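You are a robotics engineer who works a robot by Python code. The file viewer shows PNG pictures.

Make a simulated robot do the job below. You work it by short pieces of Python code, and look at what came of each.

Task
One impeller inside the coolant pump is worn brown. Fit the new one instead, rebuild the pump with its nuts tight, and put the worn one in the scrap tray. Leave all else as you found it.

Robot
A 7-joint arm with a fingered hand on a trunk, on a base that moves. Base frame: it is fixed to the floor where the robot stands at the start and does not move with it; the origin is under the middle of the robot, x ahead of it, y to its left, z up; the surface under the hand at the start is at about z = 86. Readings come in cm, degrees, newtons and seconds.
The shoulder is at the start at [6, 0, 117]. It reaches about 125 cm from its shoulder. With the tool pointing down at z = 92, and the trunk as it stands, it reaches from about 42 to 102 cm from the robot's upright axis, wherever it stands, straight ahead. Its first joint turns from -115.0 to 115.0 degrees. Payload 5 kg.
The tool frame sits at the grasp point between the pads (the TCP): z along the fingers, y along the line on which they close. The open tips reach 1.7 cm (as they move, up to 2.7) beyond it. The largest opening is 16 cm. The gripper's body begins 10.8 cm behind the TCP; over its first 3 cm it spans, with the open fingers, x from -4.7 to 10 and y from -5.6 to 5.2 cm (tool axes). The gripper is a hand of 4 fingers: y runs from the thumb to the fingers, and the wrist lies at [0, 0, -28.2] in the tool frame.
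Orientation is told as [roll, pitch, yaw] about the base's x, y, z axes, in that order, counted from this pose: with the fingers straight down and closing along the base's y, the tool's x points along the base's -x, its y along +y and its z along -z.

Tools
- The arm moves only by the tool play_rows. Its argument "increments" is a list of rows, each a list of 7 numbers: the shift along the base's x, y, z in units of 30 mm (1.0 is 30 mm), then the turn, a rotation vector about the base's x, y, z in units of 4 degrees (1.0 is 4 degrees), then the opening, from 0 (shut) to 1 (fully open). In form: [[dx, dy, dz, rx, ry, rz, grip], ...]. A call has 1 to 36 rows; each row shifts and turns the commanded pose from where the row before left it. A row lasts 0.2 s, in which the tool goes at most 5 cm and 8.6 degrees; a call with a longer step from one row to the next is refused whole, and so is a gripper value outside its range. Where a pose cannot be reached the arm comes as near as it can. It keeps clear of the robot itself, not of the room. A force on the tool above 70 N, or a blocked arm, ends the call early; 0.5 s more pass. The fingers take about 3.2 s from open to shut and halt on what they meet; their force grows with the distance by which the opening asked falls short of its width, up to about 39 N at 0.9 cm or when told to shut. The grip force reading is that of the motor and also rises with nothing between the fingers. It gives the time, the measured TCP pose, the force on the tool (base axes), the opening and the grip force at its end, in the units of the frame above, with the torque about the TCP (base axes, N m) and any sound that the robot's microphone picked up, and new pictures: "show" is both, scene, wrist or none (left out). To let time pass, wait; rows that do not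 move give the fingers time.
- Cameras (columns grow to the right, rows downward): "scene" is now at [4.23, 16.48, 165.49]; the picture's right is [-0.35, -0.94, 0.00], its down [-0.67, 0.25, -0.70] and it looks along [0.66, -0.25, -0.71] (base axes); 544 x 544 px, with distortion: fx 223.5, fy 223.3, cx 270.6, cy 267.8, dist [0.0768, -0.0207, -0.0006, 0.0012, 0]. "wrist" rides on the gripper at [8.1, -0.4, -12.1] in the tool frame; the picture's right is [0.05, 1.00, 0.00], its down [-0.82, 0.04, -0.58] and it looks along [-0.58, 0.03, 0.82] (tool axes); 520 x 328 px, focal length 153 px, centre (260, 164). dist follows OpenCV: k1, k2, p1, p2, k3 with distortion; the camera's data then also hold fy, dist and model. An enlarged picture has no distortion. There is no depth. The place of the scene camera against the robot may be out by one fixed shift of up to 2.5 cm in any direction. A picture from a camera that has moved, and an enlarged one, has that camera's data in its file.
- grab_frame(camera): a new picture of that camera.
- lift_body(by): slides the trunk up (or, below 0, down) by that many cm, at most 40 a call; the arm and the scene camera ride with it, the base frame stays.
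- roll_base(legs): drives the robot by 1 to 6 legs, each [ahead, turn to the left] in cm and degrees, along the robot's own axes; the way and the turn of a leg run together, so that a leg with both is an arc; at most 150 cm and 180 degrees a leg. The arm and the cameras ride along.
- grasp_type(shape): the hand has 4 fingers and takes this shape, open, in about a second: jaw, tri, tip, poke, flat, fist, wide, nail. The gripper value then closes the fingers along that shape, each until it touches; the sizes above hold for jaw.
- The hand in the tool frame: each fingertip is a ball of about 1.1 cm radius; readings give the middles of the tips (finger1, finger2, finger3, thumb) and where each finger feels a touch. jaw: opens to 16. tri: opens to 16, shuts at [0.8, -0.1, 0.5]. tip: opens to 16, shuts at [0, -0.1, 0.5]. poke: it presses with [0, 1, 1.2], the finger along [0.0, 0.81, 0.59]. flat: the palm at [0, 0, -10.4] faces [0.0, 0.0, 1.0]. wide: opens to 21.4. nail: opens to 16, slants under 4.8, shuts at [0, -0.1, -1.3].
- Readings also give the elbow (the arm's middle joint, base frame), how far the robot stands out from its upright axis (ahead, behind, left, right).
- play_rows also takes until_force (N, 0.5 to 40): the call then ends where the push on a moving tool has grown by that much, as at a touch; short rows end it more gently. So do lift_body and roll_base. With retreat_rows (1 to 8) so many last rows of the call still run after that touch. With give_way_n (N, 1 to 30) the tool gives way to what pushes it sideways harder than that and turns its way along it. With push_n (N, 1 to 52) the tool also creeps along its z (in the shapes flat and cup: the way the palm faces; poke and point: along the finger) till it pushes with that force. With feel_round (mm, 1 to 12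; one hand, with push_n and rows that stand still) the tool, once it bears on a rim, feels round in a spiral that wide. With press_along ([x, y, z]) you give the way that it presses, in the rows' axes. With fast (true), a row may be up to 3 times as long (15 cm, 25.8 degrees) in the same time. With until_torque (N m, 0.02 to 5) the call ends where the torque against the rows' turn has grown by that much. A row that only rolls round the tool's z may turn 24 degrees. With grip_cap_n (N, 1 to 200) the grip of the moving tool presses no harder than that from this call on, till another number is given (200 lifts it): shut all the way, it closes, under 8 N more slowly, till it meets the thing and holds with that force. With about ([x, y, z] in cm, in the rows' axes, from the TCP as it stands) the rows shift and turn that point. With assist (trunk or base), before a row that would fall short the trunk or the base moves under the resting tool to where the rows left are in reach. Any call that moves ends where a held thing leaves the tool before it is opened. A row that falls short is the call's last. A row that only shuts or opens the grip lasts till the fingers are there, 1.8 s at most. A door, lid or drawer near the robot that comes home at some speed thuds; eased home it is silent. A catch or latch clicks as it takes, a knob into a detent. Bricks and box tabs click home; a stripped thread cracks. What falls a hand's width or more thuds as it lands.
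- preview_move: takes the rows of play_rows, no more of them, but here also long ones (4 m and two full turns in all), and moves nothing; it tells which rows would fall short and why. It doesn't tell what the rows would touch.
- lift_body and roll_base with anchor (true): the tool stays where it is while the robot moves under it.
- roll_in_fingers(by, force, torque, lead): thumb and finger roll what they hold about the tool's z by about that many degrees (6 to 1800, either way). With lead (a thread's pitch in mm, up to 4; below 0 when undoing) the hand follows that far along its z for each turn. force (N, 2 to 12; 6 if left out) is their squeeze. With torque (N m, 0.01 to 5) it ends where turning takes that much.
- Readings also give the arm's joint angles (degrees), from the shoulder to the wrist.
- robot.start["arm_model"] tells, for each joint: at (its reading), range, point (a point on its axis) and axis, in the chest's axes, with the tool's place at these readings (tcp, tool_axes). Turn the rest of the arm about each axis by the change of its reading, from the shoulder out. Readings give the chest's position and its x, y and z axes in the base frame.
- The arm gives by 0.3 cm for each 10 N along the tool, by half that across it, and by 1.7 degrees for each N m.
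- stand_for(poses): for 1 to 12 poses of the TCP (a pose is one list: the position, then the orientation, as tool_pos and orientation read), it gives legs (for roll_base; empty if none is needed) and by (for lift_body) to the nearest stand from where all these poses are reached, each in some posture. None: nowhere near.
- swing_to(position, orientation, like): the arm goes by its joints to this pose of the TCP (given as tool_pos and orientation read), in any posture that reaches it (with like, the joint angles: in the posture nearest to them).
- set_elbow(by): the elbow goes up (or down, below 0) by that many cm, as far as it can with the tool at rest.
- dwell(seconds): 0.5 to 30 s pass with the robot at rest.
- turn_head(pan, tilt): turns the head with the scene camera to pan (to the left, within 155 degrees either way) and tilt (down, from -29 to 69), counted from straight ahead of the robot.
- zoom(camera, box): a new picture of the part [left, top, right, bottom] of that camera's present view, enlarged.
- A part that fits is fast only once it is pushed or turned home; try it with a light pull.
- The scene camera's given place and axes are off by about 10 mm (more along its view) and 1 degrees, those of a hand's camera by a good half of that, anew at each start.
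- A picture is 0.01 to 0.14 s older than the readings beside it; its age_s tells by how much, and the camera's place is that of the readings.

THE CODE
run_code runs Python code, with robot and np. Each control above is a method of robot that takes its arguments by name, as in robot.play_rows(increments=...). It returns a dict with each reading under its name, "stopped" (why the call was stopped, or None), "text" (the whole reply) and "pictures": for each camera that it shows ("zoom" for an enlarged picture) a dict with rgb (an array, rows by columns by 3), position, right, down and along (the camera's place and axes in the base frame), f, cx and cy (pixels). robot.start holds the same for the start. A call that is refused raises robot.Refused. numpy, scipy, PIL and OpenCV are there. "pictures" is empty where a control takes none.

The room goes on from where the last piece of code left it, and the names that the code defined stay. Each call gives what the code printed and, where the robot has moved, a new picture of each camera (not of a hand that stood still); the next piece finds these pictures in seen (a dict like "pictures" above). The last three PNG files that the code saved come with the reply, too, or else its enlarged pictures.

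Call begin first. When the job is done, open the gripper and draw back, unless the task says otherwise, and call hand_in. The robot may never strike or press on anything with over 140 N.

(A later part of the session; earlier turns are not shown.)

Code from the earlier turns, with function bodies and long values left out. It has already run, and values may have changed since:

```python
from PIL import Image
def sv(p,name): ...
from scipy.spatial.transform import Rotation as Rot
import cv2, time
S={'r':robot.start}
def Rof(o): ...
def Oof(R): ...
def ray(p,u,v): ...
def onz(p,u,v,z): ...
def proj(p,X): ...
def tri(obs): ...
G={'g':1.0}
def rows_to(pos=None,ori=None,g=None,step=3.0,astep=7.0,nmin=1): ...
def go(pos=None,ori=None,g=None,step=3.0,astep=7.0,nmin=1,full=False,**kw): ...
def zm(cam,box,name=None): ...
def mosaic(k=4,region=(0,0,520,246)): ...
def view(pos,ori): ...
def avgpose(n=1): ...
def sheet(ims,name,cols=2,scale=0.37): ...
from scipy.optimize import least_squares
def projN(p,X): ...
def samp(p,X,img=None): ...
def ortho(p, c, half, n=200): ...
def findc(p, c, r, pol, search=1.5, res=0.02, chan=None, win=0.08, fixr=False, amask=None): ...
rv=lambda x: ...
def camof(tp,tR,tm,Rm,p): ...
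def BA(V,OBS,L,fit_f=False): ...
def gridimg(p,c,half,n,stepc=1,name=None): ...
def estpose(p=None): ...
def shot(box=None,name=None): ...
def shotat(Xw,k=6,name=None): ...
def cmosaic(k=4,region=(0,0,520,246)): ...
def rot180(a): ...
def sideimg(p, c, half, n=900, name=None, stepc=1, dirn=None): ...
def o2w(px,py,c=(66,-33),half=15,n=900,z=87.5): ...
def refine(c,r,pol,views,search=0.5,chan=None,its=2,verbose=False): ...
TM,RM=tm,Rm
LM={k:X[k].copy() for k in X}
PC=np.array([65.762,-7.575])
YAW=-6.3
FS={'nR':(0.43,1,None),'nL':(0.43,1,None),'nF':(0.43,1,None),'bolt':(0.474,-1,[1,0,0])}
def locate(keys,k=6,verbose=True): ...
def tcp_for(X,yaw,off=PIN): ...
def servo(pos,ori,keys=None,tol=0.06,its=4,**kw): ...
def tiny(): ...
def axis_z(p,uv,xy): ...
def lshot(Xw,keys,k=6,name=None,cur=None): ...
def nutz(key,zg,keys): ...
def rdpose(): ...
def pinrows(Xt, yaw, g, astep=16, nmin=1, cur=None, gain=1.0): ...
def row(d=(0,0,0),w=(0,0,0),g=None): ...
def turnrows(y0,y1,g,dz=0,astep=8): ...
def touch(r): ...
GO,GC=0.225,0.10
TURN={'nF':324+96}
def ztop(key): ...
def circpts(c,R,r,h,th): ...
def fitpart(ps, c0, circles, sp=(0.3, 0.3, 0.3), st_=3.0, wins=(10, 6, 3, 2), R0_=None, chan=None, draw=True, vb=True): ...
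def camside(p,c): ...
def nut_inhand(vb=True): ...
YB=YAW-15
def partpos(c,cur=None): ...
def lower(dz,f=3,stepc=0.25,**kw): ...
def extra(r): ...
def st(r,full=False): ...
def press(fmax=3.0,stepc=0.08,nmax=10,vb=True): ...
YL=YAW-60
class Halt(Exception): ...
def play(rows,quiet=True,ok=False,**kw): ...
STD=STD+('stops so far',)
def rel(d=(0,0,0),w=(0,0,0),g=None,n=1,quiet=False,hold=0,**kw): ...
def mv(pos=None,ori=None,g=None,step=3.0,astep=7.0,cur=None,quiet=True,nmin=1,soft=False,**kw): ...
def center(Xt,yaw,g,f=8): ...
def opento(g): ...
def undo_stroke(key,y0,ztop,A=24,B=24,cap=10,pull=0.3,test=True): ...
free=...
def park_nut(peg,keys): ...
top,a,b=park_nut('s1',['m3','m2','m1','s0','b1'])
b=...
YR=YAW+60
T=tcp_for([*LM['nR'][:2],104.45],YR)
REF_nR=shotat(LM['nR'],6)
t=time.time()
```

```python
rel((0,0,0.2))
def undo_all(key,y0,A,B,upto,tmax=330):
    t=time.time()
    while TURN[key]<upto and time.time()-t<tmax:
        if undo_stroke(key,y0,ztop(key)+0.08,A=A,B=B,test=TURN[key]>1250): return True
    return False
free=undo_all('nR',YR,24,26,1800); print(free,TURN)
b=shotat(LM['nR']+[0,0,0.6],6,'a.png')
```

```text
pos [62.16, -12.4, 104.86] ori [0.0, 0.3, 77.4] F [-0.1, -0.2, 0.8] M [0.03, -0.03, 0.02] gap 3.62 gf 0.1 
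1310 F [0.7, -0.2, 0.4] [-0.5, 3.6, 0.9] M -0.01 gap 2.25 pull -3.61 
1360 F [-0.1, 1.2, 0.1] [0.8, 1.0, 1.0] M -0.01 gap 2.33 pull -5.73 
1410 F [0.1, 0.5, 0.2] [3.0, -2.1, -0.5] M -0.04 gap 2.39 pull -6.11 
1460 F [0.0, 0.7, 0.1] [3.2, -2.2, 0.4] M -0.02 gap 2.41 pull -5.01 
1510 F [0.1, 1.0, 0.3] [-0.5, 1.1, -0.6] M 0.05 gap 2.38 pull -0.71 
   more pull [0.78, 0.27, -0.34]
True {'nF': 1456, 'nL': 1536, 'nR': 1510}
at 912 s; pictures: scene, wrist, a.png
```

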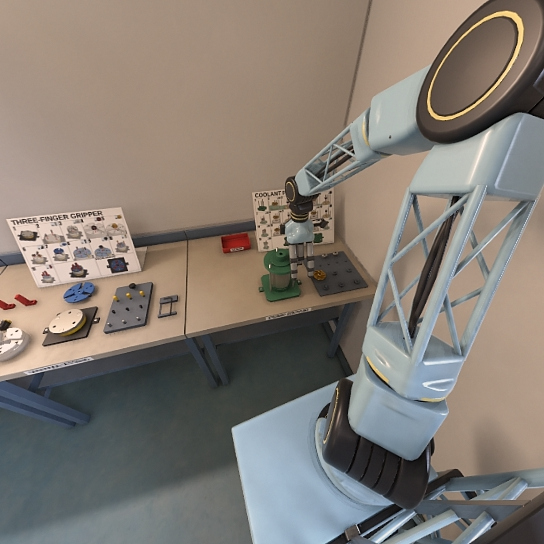

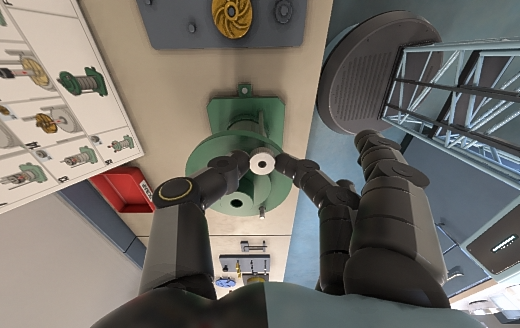

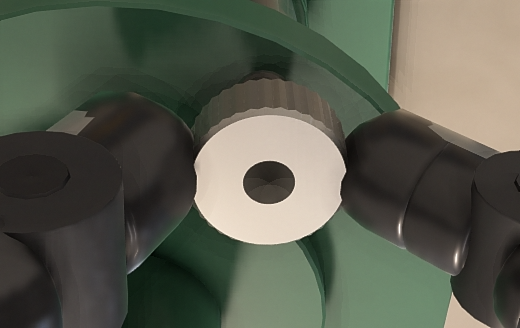

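```python
top,a,b=park_nut('s0',['m2','m1','m0','b1','m3'])
if top[2]<88.65:
    rel((0,0,0.1),quiet=True); opento(GO); rel((0,0,3),n=4)
    b=shotat(LM['s1']+[0,0,1.1],3)['rgb']
    mv([74,-30,111],[0,0,YB]); mv([66,-8,113],[0,0,YAW],g=0.4)
    c=shotat([*PC,104],3)['rgb']
sheet([b,c],'a.png',2,1)
```

```text
nut top in tool [-0.04 -0.11  0.13] tilt [1.  1.4] 0.25
servo 1 err [-0.06 -0.   -0.04] [-0.1  -0.19  0.27] F [-0.3, -0.6, -0.4]
pos [76.36, -29.76, 88.73] ori [0.0, 0.2, -21.5] F [0.5, -0.5, 0.0] M [0.03, 0.02, -0.02] gap 2.42 gf 9.9 
[76.38, -29.78, 88.54] [-0.5, 0.25, 2.36] ['touch: [-, [0.1, 1.29, 0.65], -, [-0.02, -1.8, 0.75]]']
loc [ 76.413 -29.753  88.434] [ -0.09   0.2  -21.6 ] corr [ 0.05  0.03 -0.04] ['m2', 'm1', 'm0', 'b1', 'm3'] res 1.9
nut top in tool [-0.03 -0.1   0.11] tilt [1.1 1.2] 0.24
nut top [ 76.4  -29.86  88.33] peg [ 76.39 -29.86  87.25]
pos [76.42, -29.72, 91.5] ori [0.0, 0.2, -21.5] F [0.9, 0.0, -0.2] M [0.03, 0.0, 0.01] gap 3.59 gf 0.0
at 934 s; pictures: scene, wrist, a.png
```

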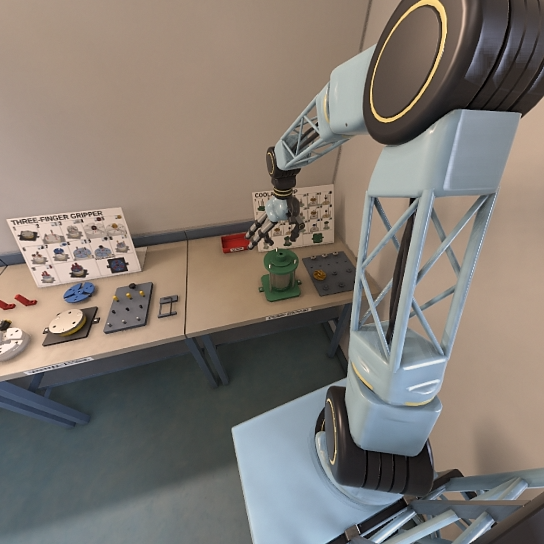

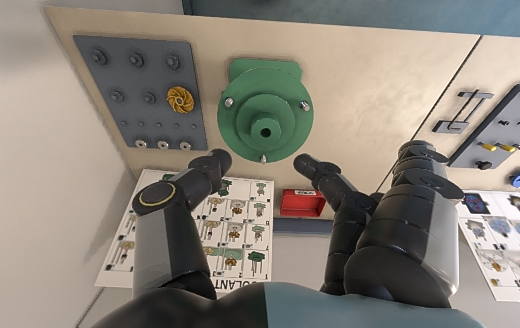

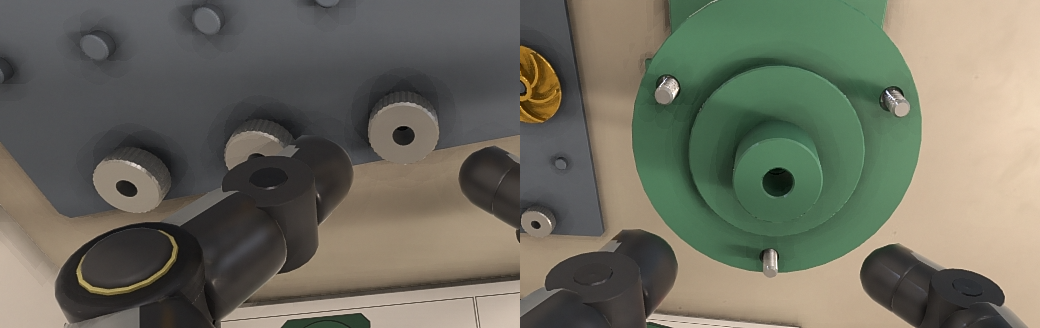

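```python
KP=['b1','b3','b4','m0','m2','bolt']
obs={k:[] for k in('rF','rL','rR','boss')}
for pos in ([66,-8,113],[66,-17,113],[62,0,113]):
    mv(pos,[0,0,YAW]); cur=locate(KP)
    for k in('rF','rL','rR'):
        c=LM['n'+k[1]]-[0,0,0.05]; p=lshot(c,None,cur=cur); f=findc(p,c,0.28,0,search=0.15,win=0.05)
        if f: print(k,(f['X']-c).round(2),round(f['r'],3),round(f['rms'],3),round(f['ok'],2)); obs[k].append((p,*f['uv']))
    c=np.array([*PC,106.38]); p=lshot(c,None,cur=cur); f=findc(p,c,1.94,0,search=0.3); obs['boss'].append((p,*f['uv']))
for k in obs: print(k,tri(obs[k]))
sheet([ortho(o[0],LM['n'+k[1]]-[0,0,0.05],1,200) for k in('rF','rL','rR') for o in obs[k]],'a.png',3,1)
```

```text
loc [ 65.931  -7.877 112.995] [-0.05  0.17 -6.4 ] corr [-0.03  0.04 -0.01] ['b1', 'b3', 'b4', 'm0', 'm2'] res 0.6
rF [ 0.02 -0.01  0.  ] 0.297 0.005 0.79
rL [0.01 0.   0.  ] 0.298 0.0 0.86
rR [ 0.01 -0.01  0.  ] 0.296 0.0 0.69
loc [ 65.915 -16.995 113.113] [ 0.11 -0.27 -6.29] corr [-0.01  0.04  0.02] ['b1', 'b3', 'b4', 'm0', 'm2', 'bolt'] res 0.4
rF [-0.11 -0.02  0.  ] 0.299 0.012 0.6
rL [-0.01 -0.01  0.  ] 0.302 0.0 1.0
rR [-0.01 -0.01  0.  ] 0.297 0.0 0.8
loc [ 61.844   0.149 112.992] [-0.2   0.1  -5.98] corr [-0.11  0.01 -0.05] ['b1', 'b3', 'b4', 'm0', 'm2'] res 0.5
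rF [-0.03  0.12  0.  ] 0.305 0.013 0.8
rL [0.04 0.02 0.  ] 0.296 0.0 0.83
rR [0.03 0.   0.  ] 0.3 0.005 0.78
rF (array([ 71.79493084,  -8.19932202, 104.49642911]), [0.06, 0.07, 0.04])
rL (array([ 63.36330646,  -2.07602714, 104.63280433]), [0.01, 0.02, 0.03])
rR (array([ 62.22196802, -12.42424195, 104.63334669]), [0.0, 0.02, 0.02])
boss (array([ 65.69369918,  -7.6485912 , 106.40941062]), [0.0, 0.01, 0.01])
at 938 s; pictures: scene, wrist, a.png
```

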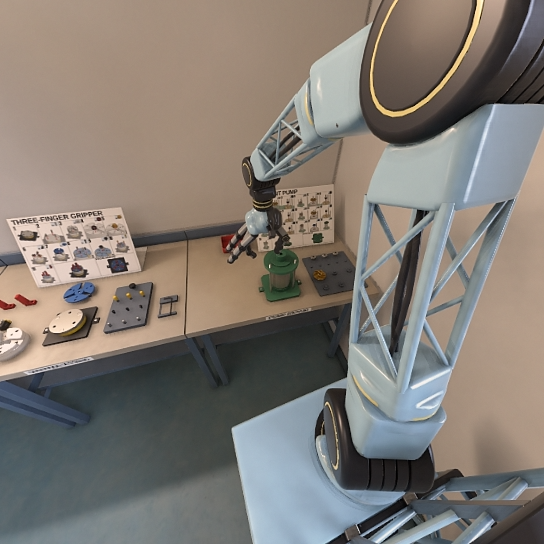

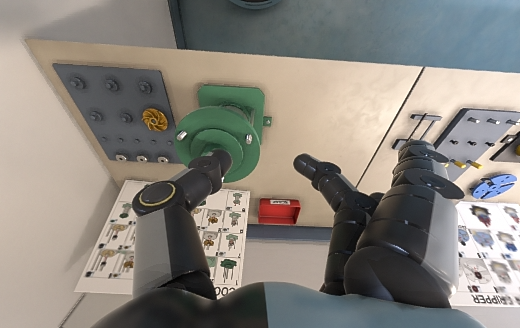

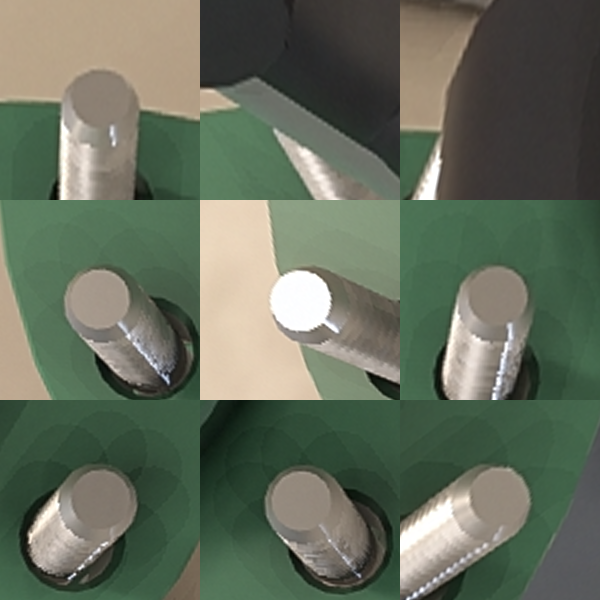

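```python
LM['rL']=np.array([63.355,-2.08,104.63]); LM['rR']=np.array([62.217,-12.42,104.63]); LM['rF']=np.array([71.74,-8.235,104.63])
for k in('rL','rR','rF'): FS[k]=(0.298,0,None)
PC=np.mean([LM[k][:2] for k in('rL','rR','rF')],0); print(PC)
def locate(keys,k=6,verbose=True):
    p0=shot(); ob=[]; zs=[]
    for key in keys:
        u,v=projN(p0,LM[key])
        if not(8<u<512 and 8<v<320): continue
        p=None
        for z in zs:
            uu,vv=projN(z,LM[key])
            if 45<uu<475 and 45<vv<283: p=z
        if p is None:
            w,h=520/k,328/k; x0=float(np.clip(u-w/2,0,520-w)); y0=float(np.clip(v-h/2,0,328-h))
            p=camof(p0['tp'],p0['tR'],TM,RM,zm('wrist',[x0,y0,x0+w,y0+h])); zs.append(p)
        f=findc(p,LM[key],FS[key][0],FS[key][1],search=0.3,chan=FS[key][2],win=0.05 if key[0]=='r' else 0.08)
        if f and f['rms']<0.009 and f['ok']>0.65 and abs(f['r']-FS[key][0])<0.03: ob.append((key,p,f['uv']))
    def res(x):
        o=[x[:3]/0.045,x[3:]/np.radians(0.06)]
        for key,p,uv in ob:
            c=camof(p0['tp']+x[:3],rv(x[3:])@p0['tR'],TM,RM,p); o.append((projN(c,LM[key])-uv)/0.5)
        return np.concatenate(o)
    s=least_squares(res,np.zeros(6),loss='soft_l1',x_scale='jac')
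    tp=p0['tp']+s.x[:3]; tR=rv(s.x[3:])@p0['tR']
    if verbose: print('loc',tp.round(3),Oof(tR).round(2),'corr',s.x[:3].round(2),[o[0] for o in ob],'res',np.abs(s.fun[6:]).max().round(1) if ob else None)
    return tp,tR
KR=['rL','rR','b3','b4']
T=tcp_for([65.70,-7.64,105.35],YAW)
mv(T+[0,0,4],[0,0,YAW],g=0.34); servo(T+[0,0,3],[0,0,YAW],tol=0.1)
mv(T,[0,0,YAW],step=0.6,until_force=4)
servo(T,[0,0,YAW],KR,tol=0.06)
r=play([row(g=0.15),row(g=0.15),row(g=0.15)],grip_cap_n=25); st(r); print(touch(r),r['fingertips'])
r=rel((0,0,0.5),n=3,hold=3); print(touch(r))
b=shot([160,40,360,220],'a.png')
```

```text
[65.77066667 -7.57833333]
servo 3 err [ 0.28 -0.05  0.02] [ 0.22 -0.1   0.06] F [0.1, -1.3, 0.1]
servo 2 err [ 0.   -0.    0.05] [-0.22 -0.08 -0.43] F [-0.6, -0.2, 0.0]
pos [65.69, -7.62, 105.83] ori [0.3, 0.1, -5.9] F [-0.31, -0.79, 0.21] M [0.02, 0.0, 0.0] gap 3.7 gf 25.3 
['touch: [-, [-0.04, 1.93, 0.5], -, [0.05, -1.95, 0.3]]'] [[3.0, 10.2, 0.13], [-0.01, 2.71, 0.49], [-2.98, 10.19, 0.29], [0.03, -3.02, 0.35]]
pos [65.75, -7.48, 106.2] ori [0.3, 0.1, -5.9] F [-0.09, 0.09, -5.43] M [0.04, -0.01, -0.01] gap 3.64 gf 25.1 
['touch: [-, [-0.15, 2.0, 0.49], -, [0.04, -2.01, 0.34]]']
at 947 s; pictures: scene, wrist, a.png
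```

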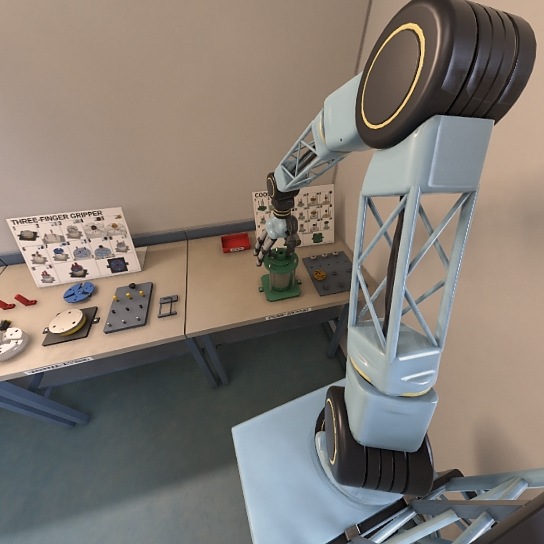

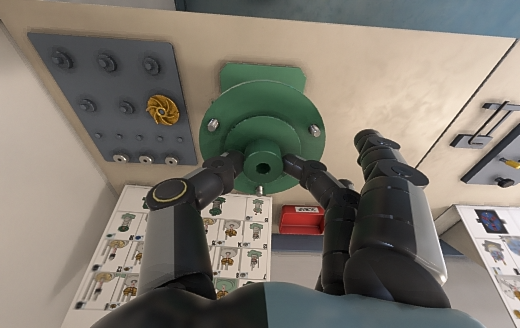

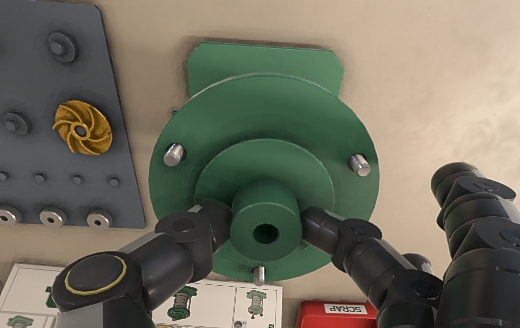

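```python
def servo(pos,ori,keys=None,tol=0.06,its=5,**kw):
    for i in range(its):
        cur=locate(keys,verbose=False) if keys else estpose()
        e=np.array(pos)-cur[0]; a=np.degrees(Rot.from_matrix(Rof(ori)@cur[1].T).as_rotvec())
        if np.linalg.norm(e[:2])<tol and abs(e[2])<2.0*tol and np.linalg.norm(a[:2])<0.4 and abs(a[2])<0.7: break
        if i==its-1: break
        k=1.0 if np.linalg.norm(e)>0.5 else 0.75
        n=int(max(1,np.ceil(np.linalg.norm(e)/1.0),np.ceil(np.linalg.norm(a)/4)))
        r=rel(e*k,a*(1.0 if np.linalg.norm(a)>1 else 0.6),n=n,quiet=True,**kw)
        if r['stopped']: break
    print('servo',i,'err',e.round(2),a.round(2),'F',S['r']['wrist_force'])
    return cur
def lift(dz,stepc=0.5,fmax=6,w=0,vb=False):
    # straight up in steps, recentring on the start line; halts if the pull grows
    p0=estpose()[0]; out=[]
    for i in range(int(round(dz/stepc))):
        e=p0-estpose()[0]
        r=rel((0.5*e[0],0.5*e[1],stepc),n=2,hold=2,quiet=True,until_force=fmax+4); F=r.get('mean force',r['wrist_force']); out.append(np.round(F,1).tolist())
        if r['stopped'] or F[2]<-(w+fmax): print(out); st(r); raise Halt('pull')
    print(out); return r
r=lift(3,w=5.5); st(r)
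rel((0,0,3),n=3,hold=3)
b=shot([160,40,360,220],'a.png')
```

```text
[[-0.1, 0.2, -5.6], [-0.2, 0.1, -5.8], [-0.2, -0.2, -6.0], [-0.1, -0.1, -6.3], [-0.3, -0.2, -6.0], [-0.3, -0.3, -6.0]]
pos [65.78, -7.56, 109.4] ori [0.3, 0.1, -5.9] F [-0.27, -0.28, -6.04] M [-0.02, -0.04, 0.02] gap 3.64 gf 25.1 
pos [65.76, -7.52, 112.4] ori [0.3, 0.1, -5.9] F [-0.01, -0.29, -5.59] M [0.01, -0.01, 0.01] gap 3.64 gf 24.7
at 955 s; pictures: scene, wrist, a.png
```

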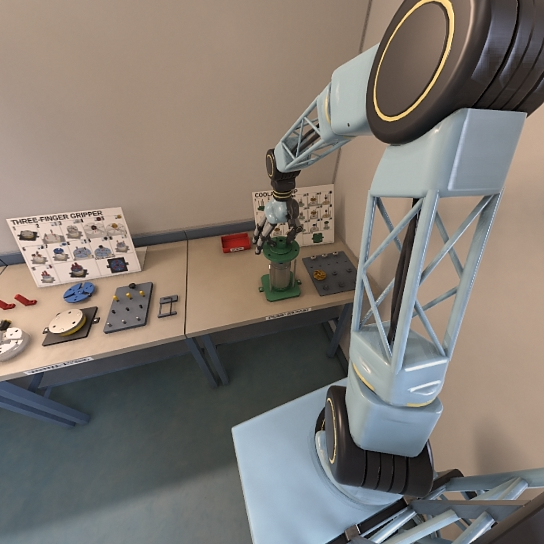

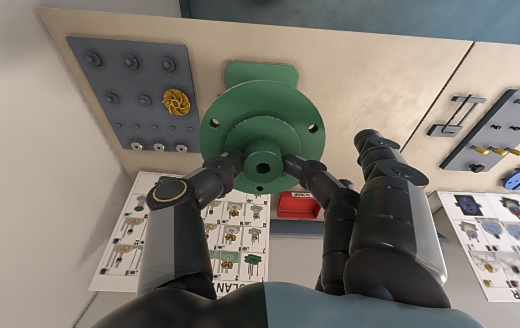

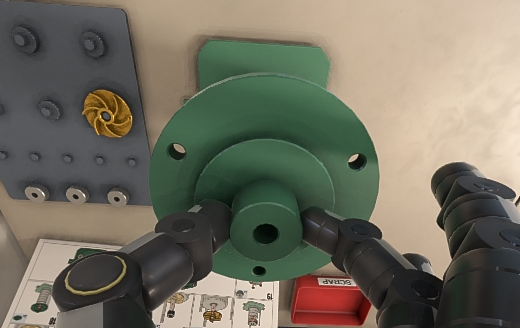

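```python
mv([84.5,6,112],[0,0,YAW],step=2)
mv([84.5,6,93],[0,0,YAW],step=2,until_force=5)
a=shot()
r=lower(4,f=3,stepc=0.3)
r=press(0.5,stepc=0.1,nmax=12)
COVER=dict(tp=estpose()[0],tR=estpose()[1]); print(COVER['tp'])
sv(a,'a.png')
```

```text
pos [84.57, 5.81, 90.3] ori [0.3, 0.1, -6.5] F [-0.6, 0.0, -2.9] M [0.09, 0.01, 0.0] gap 3.65 gf 24.5 STOP stopped in row 11: the force on the tool changed by as much 
   z [84.58, 5.81, 90.3] [-0.74, -0.03, -4.57]
   z [84.58, 5.81, 90.29] [-0.86, -0.44, -2.73]
   z [84.58, 5.81, 90.27] [-1.06, -0.65, -0.12]
   z [84.56, 5.82, 90.25] [1.25, -1.25, 2.37]
[84.5309796   5.84955957 90.23841019]
at 972 s; pictures: scene, wrist, a.png
```

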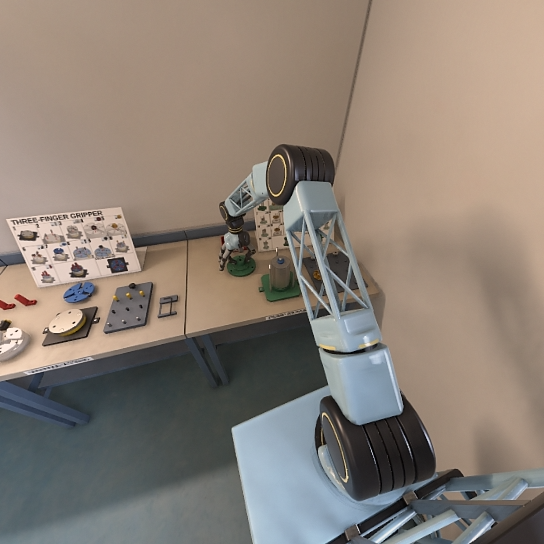

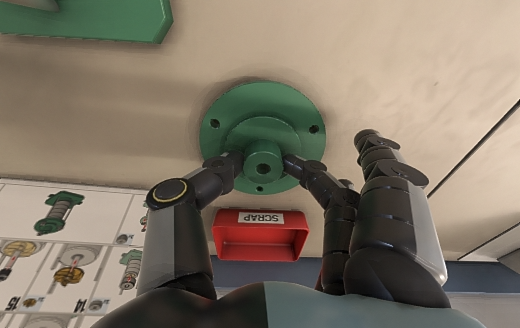

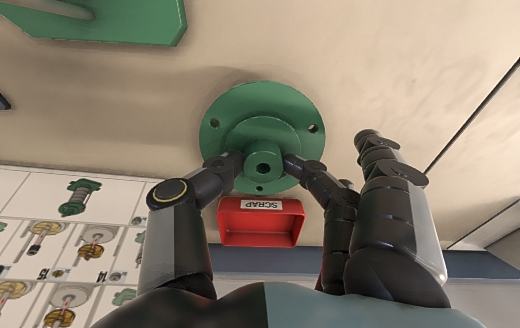

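```python
opento(0.34); rel((0,0,4),n=4,until_force=5,quiet=True); mv([80,2,112],[0,0,YAW],g=0.6)
TOPV=[]
for pos in ([67,-7.6,109],[60,-7,109],[64,-16,109]):
    mv(pos,[0,0,YAW]); TOPV.append(lshot([*PC,102],KR+['rF','b1'],k=3.5))
ims=[p['rgb'] for p in TOPV]+[cv2.resize(sideimg(TOPV[1],[*PC,102],4,600,None,0.5),(328,328))]
sheet(ims,'a.png',2,1)
sideimg(TOPV[1],[*PC,102],3,700,'b.png',0.5)
```

```text
at 982 s; pictures: scene, wrist, a.png, b.png
```

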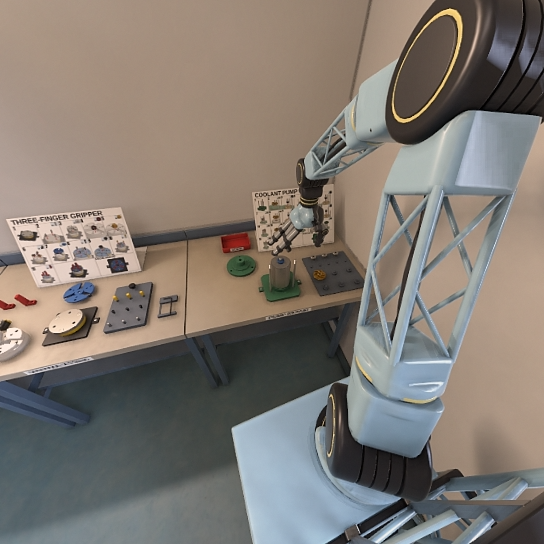

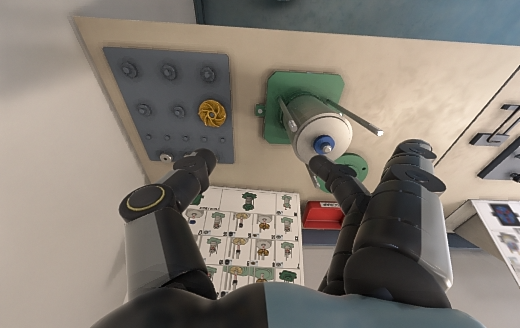

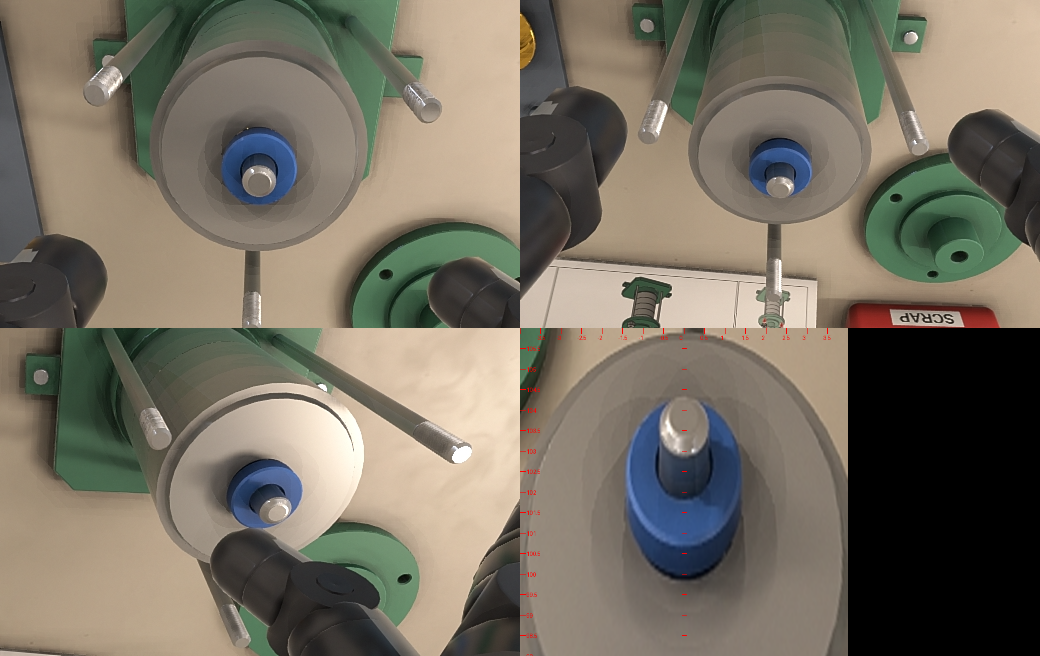

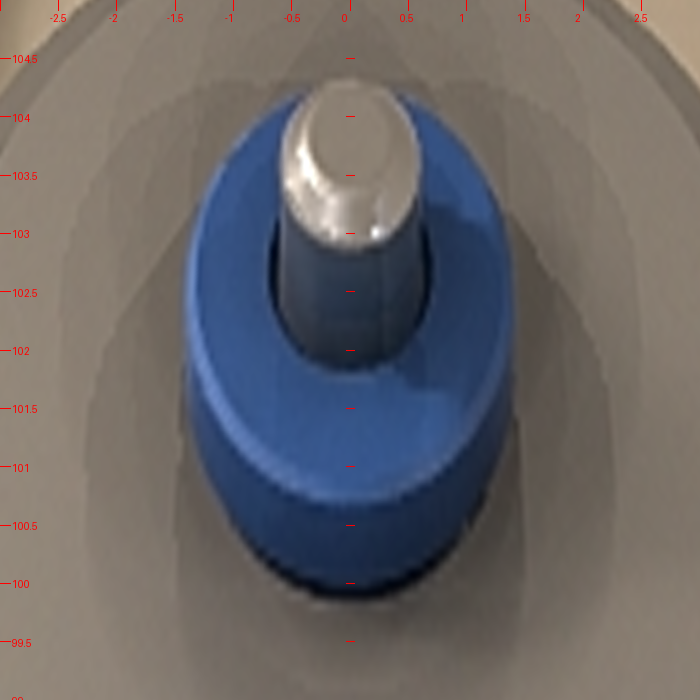

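```python
def tric(ps,c,r,pol,search=0.4,chan=None,win=0.06,its=3,name=''):
    c=np.array(c,float)
    for it in range(its):
        fs=[(p,findc(p,c,r,pol,search=search if it==0 else 0.15,chan=chan,win=win)) for p in ps]
        fs=[(p,f) for p,f in fs if f]
        c,e=tri([(p,*f['uv']) for p,f in fs]); r=float(np.median([f['r'] for p,f in fs]))
    print(name,c.round(3),'r',[round(f['r'],3) for p,f in fs],'rms',[round(f['rms'],3) for p,f in fs],e); return c,r
tric(TOPV,[*PC,103.85],0.4,0,search=0.15,name='shaft top')
tric(TOPV,[*PC,102.6],1.35,0,search=0.2,name='ring top')
tric(TOPV,[*PC,102.6],0.68,0,search=0.2,name='ring bore')
tric(TOPV,[*PC,101.85],3.8,0,search=0.2,name='spigot',win=0.1)
tric(TOPV,[*PC,101.6],4.2,0,search=0.2,name='casing',win=0.1)
for p in TOPV[:2]:
    a=camside(p,np.array([*PC,102]))
    for zz in (101.8,101.9):
        f=findc(p,np.array([*PC,zz]),1.4,0,search=0.1,amask=lambda t:abs((t-a+180)%360-180)<60,fixr=True); print(zz,f['X'].round(2))
tric(TOPV[1:],[66.75,1.4,87.1],0.474,-1,search=0.3,chan=[1,0,0],name='bolt2') if False else None
gridimg(TOPV[0],[*PC,101.85],4.6,800,0.5,'a.png')
```

```text
shaft top [ 65.69   -7.594 103.951] r [np.float64(0.393), np.float64(0.398), np.float64(0.369)] rms [np.float64(0.005), np.float64(0.01), np.float64(0.005)] [0.02, 0.01, 0.02]
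ring top [ 65.754  -7.586 102.643] r [np.float64(1.395), np.float64(1.389), np.float64(1.398)] rms [np.float64(0.006), np.float64(0.006), np.float64(0.005)] [0.01, 0.0, 0.01]
ring bore [ 65.752  -7.583 102.746] r [np.float64(0.702), np.float64(0.705), np.float64(0.705)] rms [np.float64(0.001), np.float64(0.005), np.float64(0.006)] [0.01, 0.01, 0.01]
spigot [ 65.714  -7.573 102.017] r [np.float64(3.829), np.float64(3.785), np.float64(3.808)] rms [np.float64(0.023), np.float64(0.022), np.float64(0.017)] [0.06, 0.03, 0.04]
casing [ 65.659  -7.596 101.588] r [np.float64(4.184), np.float64(4.188), np.float64(4.201)] rms [np.float64(0.005), np.float64(0.005), np.float64(0.005)] [0.01, 0.0, 0.01]
101.8 [ 65.79  -7.6  101.8 ]
101.9 [ 65.76  -7.6  101.9 ]
101.8 [ 65.84  -7.6  101.8 ]
101.9 [ 65.78  -7.6  101.9 ]
at 982 s; pictures: a.png
```

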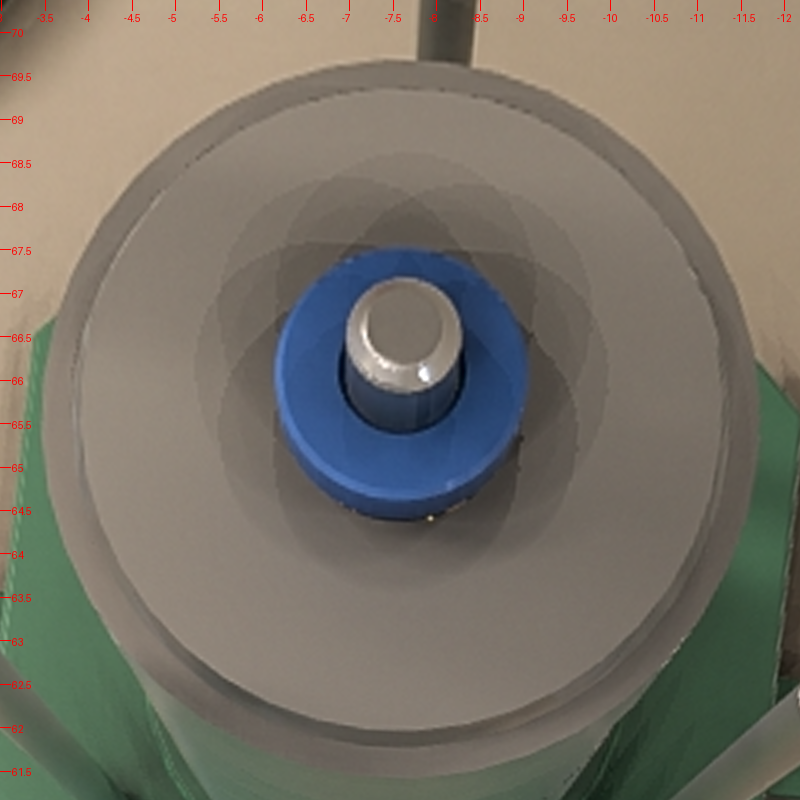

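```python
mv([65.8,-7.6,112],[0,0,YAW])
r=robot.grasp_type(shape='nail'); S['r']=r; G['g']=1
opento(0.24); print(S['r']['fingertips'])
a=shot([200,120,330,202])
r=play([row(g=0.0)]*6,grip_cap_n=5); print(r['fingertips'],r['finger_gap'],r['grip_force'],touch(r))
r=play([row(g=0.0)]*10); print(r['fingertips'],r['finger_gap'],r['grip_force'],touch(r))
b=shot([200,120,330,202])
opento(0.24); print(S['r']['fingertips'])
sc=zm('scene',[250,200,320,270])
sheet([a['rgb'],b['rgb'],cv2.resize(sc['rgb'],(328,328))],'a.png',3,1)
```

```text
[[3.01, 12.45, -1.54], [0.04, 3.05, -1.05], [-2.99, 12.26, -1.34], [0.06, -3.19, -1.42]]
[[3.04, 10.26, -0.02], [0.01, 0.71, -1.17], [-2.96, 10.38, 0.05], [0.04, -1.19, -1.4]] 0.0 5.1 []
[[3.01, 10.01, 0.08], [0.01, 0.71, -1.17], [-2.98, 10.05, 0.27], [0.04, -1.19, -1.4]] 0.0 5.0 []
[[2.99, 12.5, -1.55], [-0.04, 2.99, -1.26], [-2.98, 12.47, -1.46], [-0.04, -3.15, -1.34]]
at 994 s; pictures: scene, wrist, a.png
```

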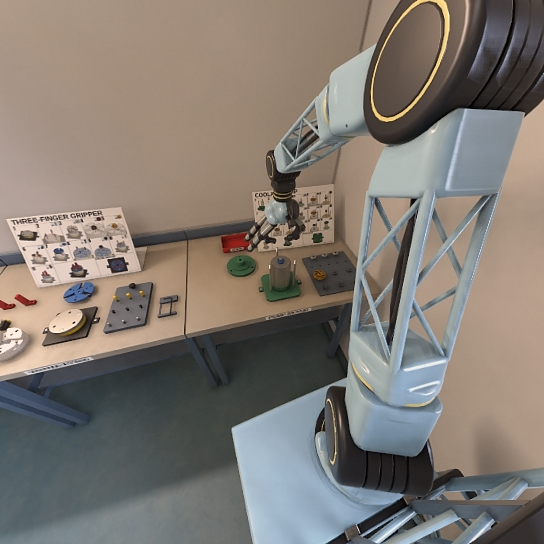

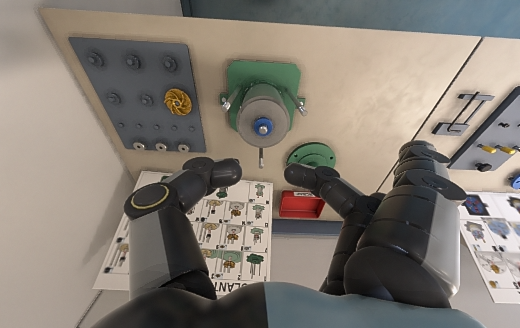

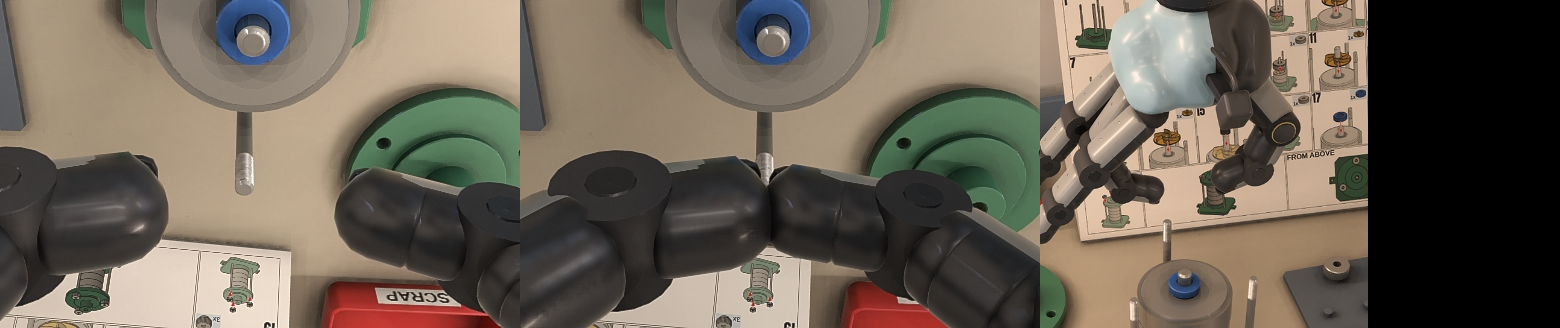

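```python
LM['sh']=np.array([65.745,-7.585,103.9]); FS['sh']=(0.39,0,None)
NP=np.array([0,-0.14,0.0])
T=tcp_for([65.755,-7.585,102.5],YAW,NP)
mv(T+[0,0,4],[0,0,YAW]); servo(T+[0,0,3],[0,0,YAW],tol=0.1)
mv(T,[0,0,YAW],step=0.5,until_force=3)
servo(T,[0,0,YAW],KR,tol=0.06)
r=press(2.5,stepc=0.1,nmax=10); print(touch(r),r['fingertips'])
locate(KR)
b=shotat([*PC,102.5],4,'a.png')
```

```text
servo 2 err [ 0.04 -0.08  0.  ] [ 0.03 -0.32 -0.39] F [-0.2, -0.1, 0.3]
servo 0 err [-0.01  0.    0.01] [0.22 0.05 0.14] F [0.8, -0.4, -0.3]
   z [65.9, -7.4, 102.48] [0.36, 0.01, 0.05]
   z [65.88, -7.4, 102.49] [0.03, -0.07, -0.01]
   z [65.88, -7.42, 102.17] [0.1, 0.01, -0.07]
   z [65.85, -7.47, 102.2] [-0.37, 0.28, 0.07]
   z [65.82, -7.47, 101.94] [0.16, -0.29, 0.35]
   z [65.82, -7.54, 101.93] [0.04, 0.16, -0.01]
   z [65.88, -7.55, 101.87] [0.25, -0.34, -0.01]
   z [65.88, -7.55, 101.87] [-0.01, -0.04, -0.49]
   z [65.82, -7.58, 101.72] [-0.05, -0.31, 0.79]
   z [65.83, -7.55, 101.71] [-0.05, 0.36, 3.49]
['touch: [-, [0.09, 2.31, -0.01], -, [0.01, -3.15, -0.11]]'] [[2.99, 12.5, -1.55], [-0.01, 2.91, -1.17], [-2.98, 12.47, -1.46], [0.07, -3.19, -1.47]]
loc [ 65.848  -7.402 101.694] [-0.16 -0.13 -6.46] corr [-0.01  0.05  0.03] ['rL', 'rR', 'b3', 'b4'] res 0.3
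at 1007 s; pictures: scene, wrist, a.png
```

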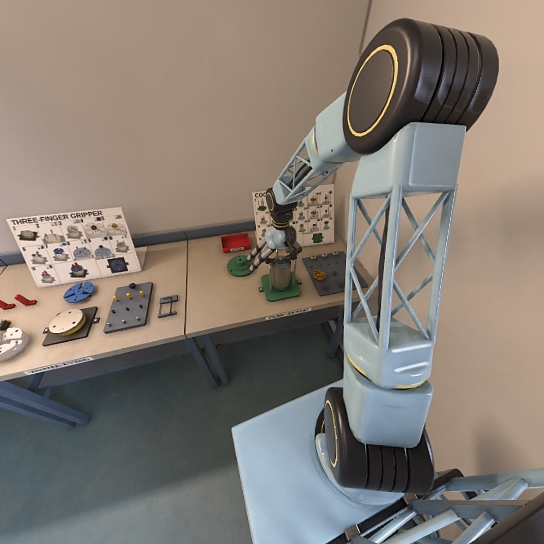

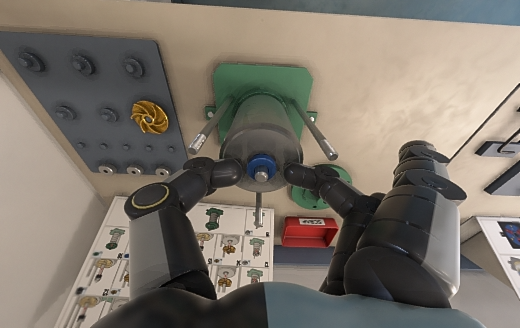

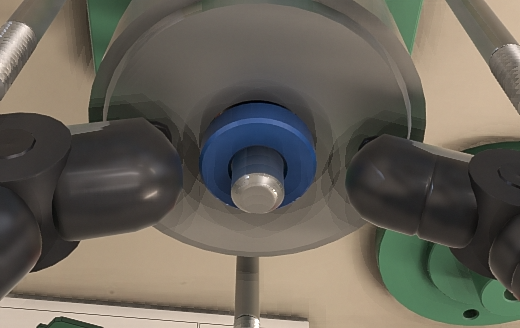

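```python
rel((-0.08,-0.02,0.05),quiet=True)
r=play([row(g=0.0)]*8,grip_cap_n=5,push_n=2,ok=True); st(r); extra(r); print(touch(r),r['fingertips'])
a=shotat([*PC,102.5],6)
r=rel((0,0,0.8),n=2,hold=3); print(touch(r),r['fingertips'])
b=shotat([*PC,103],6)
sheet([a['rgb'],b['rgb']],'a.png',2,1)
```

```text
pos [65.86, -7.43, 101.67] ori [0.0, -0.1, -6.4] F [0.16, 0.81, 1.9] M [-0.05, 0.01, -0.03] gap 2.28 gf 5.4 
['touch: [-, [-0.03, 1.45, -0.85], -, [0.06, -1.59, -0.93]]'] [[2.99, 10.27, 0.12], [-0.04, 2.06, -1.19], [-2.94, 10.07, 0.26], [0.01, -2.51, -1.41]]
pos [65.74, -7.55, 102.26] ori [0.0, 0.0, -6.4] F [-0.28, 2.39, -0.72] M [-0.01, -0.01, 0.03] gap 1.98 gf 4.8 
['touch: [-, [0.1, 1.32, -0.21], -, [0.02, -1.56, -0.27]]'] [[2.99, 10.13, 0.2], [0.01, 2.06, -1.04], [-2.96, 9.98, 0.15], [-0.06, -2.42, -1.44]]
at 1011 s; pictures: scene, wrist, a.png
```

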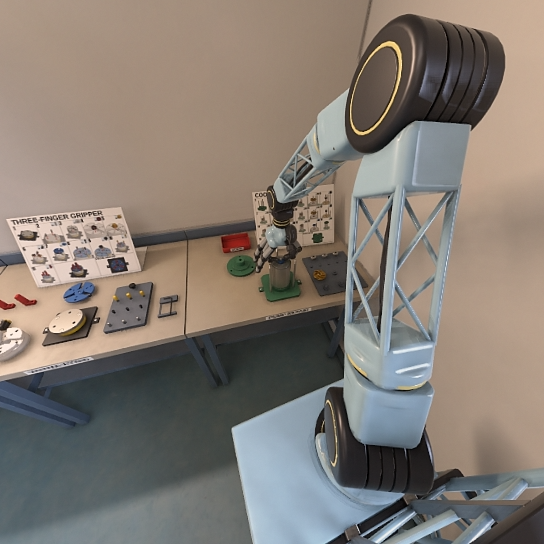

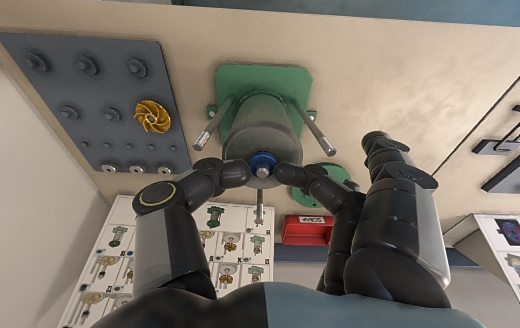

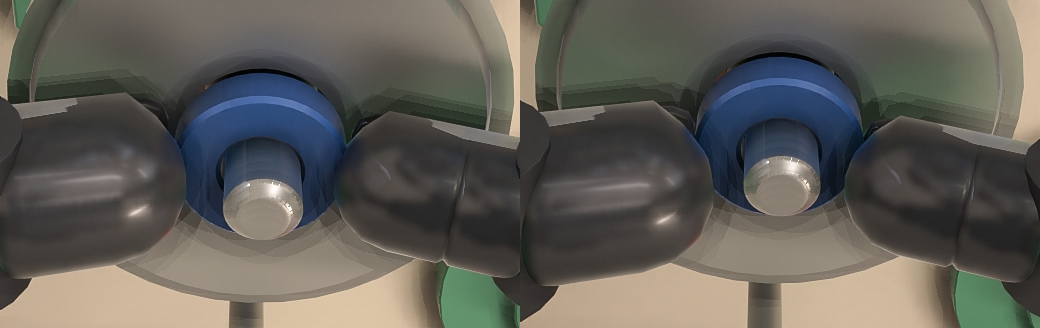

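```python
def unload(thr=0.7,k=0.03,n=5,vb=True):
    for i in range(n):
        r=rel(hold=3,quiet=True) if (i==0 and 'mean force' not in S['r']) else S['r']
        F=np.array(r['mean force'][:2])
        if np.linalg.norm(F)<thr: break
        d=np.clip(F*k,-0.12,0.12); r=rel((d[0],d[1],0),hold=3,quiet=True)
        if vb: print('   unload',r['tool_pos'],r['mean force'])
    return S['r']
def ringz(zg,vb=True):
    c=np.array([*PC,zg]); p=lshot(c,KR); a=camside(p,c)
    f=fitpart(p,c,[(1.3,0,0,[(a-50,a+50)]),(1.4,-0.1,0,[(a-50,a+50)]),(1.4,-0.72,0,[(a-40,a+40)]),(0.7,0,0,[(a-100,a+100)])],sp=(0.08,0.08,0.4),st_=4,wins=(14,8,4,2),vb=vb)
    return f
unload()
r=rel((0,0,0.15),hold=3); print(touch(r))
unload()
f=ringz(102.75); Image.fromarray(f['im'][0]).save('a.png')
```

```text
unload [65.62, -7.51, 102.5] [1.16, 1.4, 0.04]
   unload [65.64, -7.49, 102.49] [-0.06, 0.74, -0.17]
   unload [65.76, -7.41, 102.32] [0.14, -0.66, 0.12]
pos [65.86, -7.41, 102.47] ori [0.0, 0.0, -6.4] F [-0.56, -0.71, -0.2] M [0.01, 0.01, -0.01] gap 1.87 gf 5.0 
['touch: [-, [0.14, 1.14, -0.28], -, [-0.03, -1.64, -0.18]]']
   unload [65.76, -7.48, 102.58] [0.67, -0.02, 0.06]
fit [ 65.747  -7.594 102.869] tilt [-0.3 -0.6] med px 0.27 [(25, 25), (25, 25), (20, 20), (50, 50)]
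at 1016 s; pictures: scene, wrist, a.png
```

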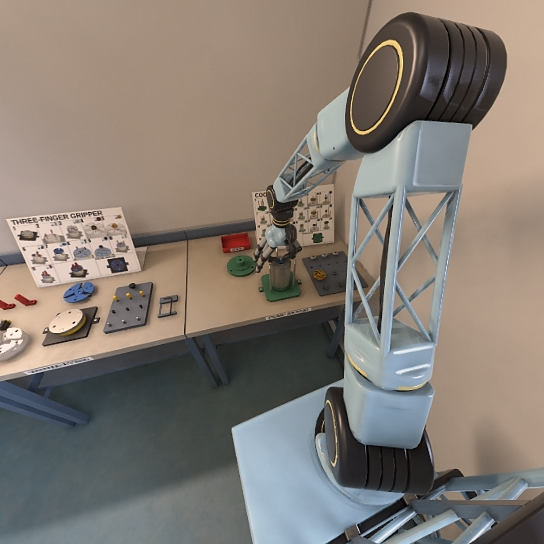

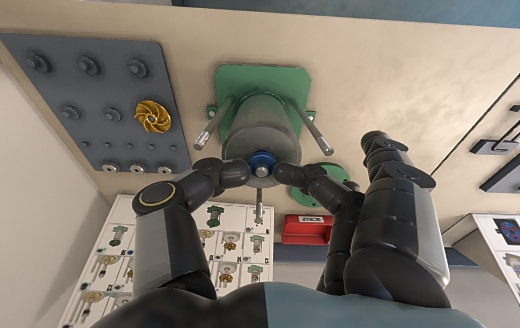

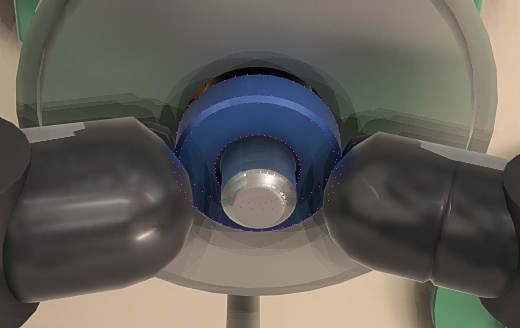

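```python
for i in range(3):
    r=rel((0,0,0.25),hold=3,quiet=True); r=unload(vb=False); print(r['tool_pos'],r['mean force'],r['finger_gap'],touch(r))
f=ringz(103.55); p=lshot([*PC,102.6],KR)
print('tool z',p['tp'].round(2))
sheet([f['im'][0],gridimg(p,[*PC,101.85],2.2,500,0.5)],'a.png',2,1)
```

```text
[65.68, -7.58, 102.72] [0.03, 0.37, 0.11] 1.79 ['touch: [-, [-0.06, 1.3, -0.12], -, [-0.08, -1.5, -0.17]]']
pos [65.91, -7.26, 103.09] ori [0.0, 0.0, -6.4] F [0.28, 1.13, 0.45] M [0.0, 0.0, 0.03] gap 0.92 gf 5.3 STOP stopped in row 4: the held thing left the tool; the commande
Traceback (most recent call last):
  File "code51", line 3, in <module>
    r=rel((0,0,0.25),hold=3,quiet=True); r=unload(vb=False); print(r['tool_pos'],r['mean force'],r['finger_gap'],touch(r))
  File "code36", line 9, in rel
    if r['stopped'] and 'as much as was asked' not in r['stopped'] and 'amount asked' not in r['stopped']: raise Halt(r['stopped'])
                                                                                                           ^^^^^^^^^^^^^^^^^^^^^^^^
Halt: stopped in row 4: the held thing left the tool; the commanded pose is now the measured one
at 1018 s; pictures: scene, wrist
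```

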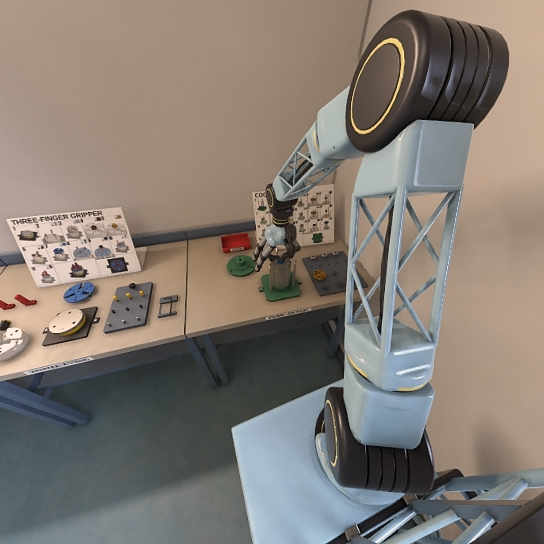

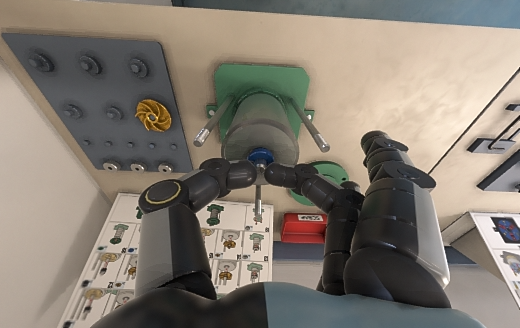

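```python
opento(0.28); rel((0,0,3),n=3,quiet=True)
ps=[]
for pos in ([70,-7.9,106],[74,-8.3,106]):
    mv(pos,[0,0,YAW],g=0.4); ps.append(lshot([*PC,102.2],KR+['sh']))
mv([66,-7.6,106.5],[0,0,YAW]); ps.append(lshot([*PC,102.2],KR+['sh']))
sheet([gridimg(p,[*PC,101.85],2.0,500,0.5) for p in ps],'a.png',3,1)
```

```text
at 1024 s; pictures: scene, wrist, a.png
```

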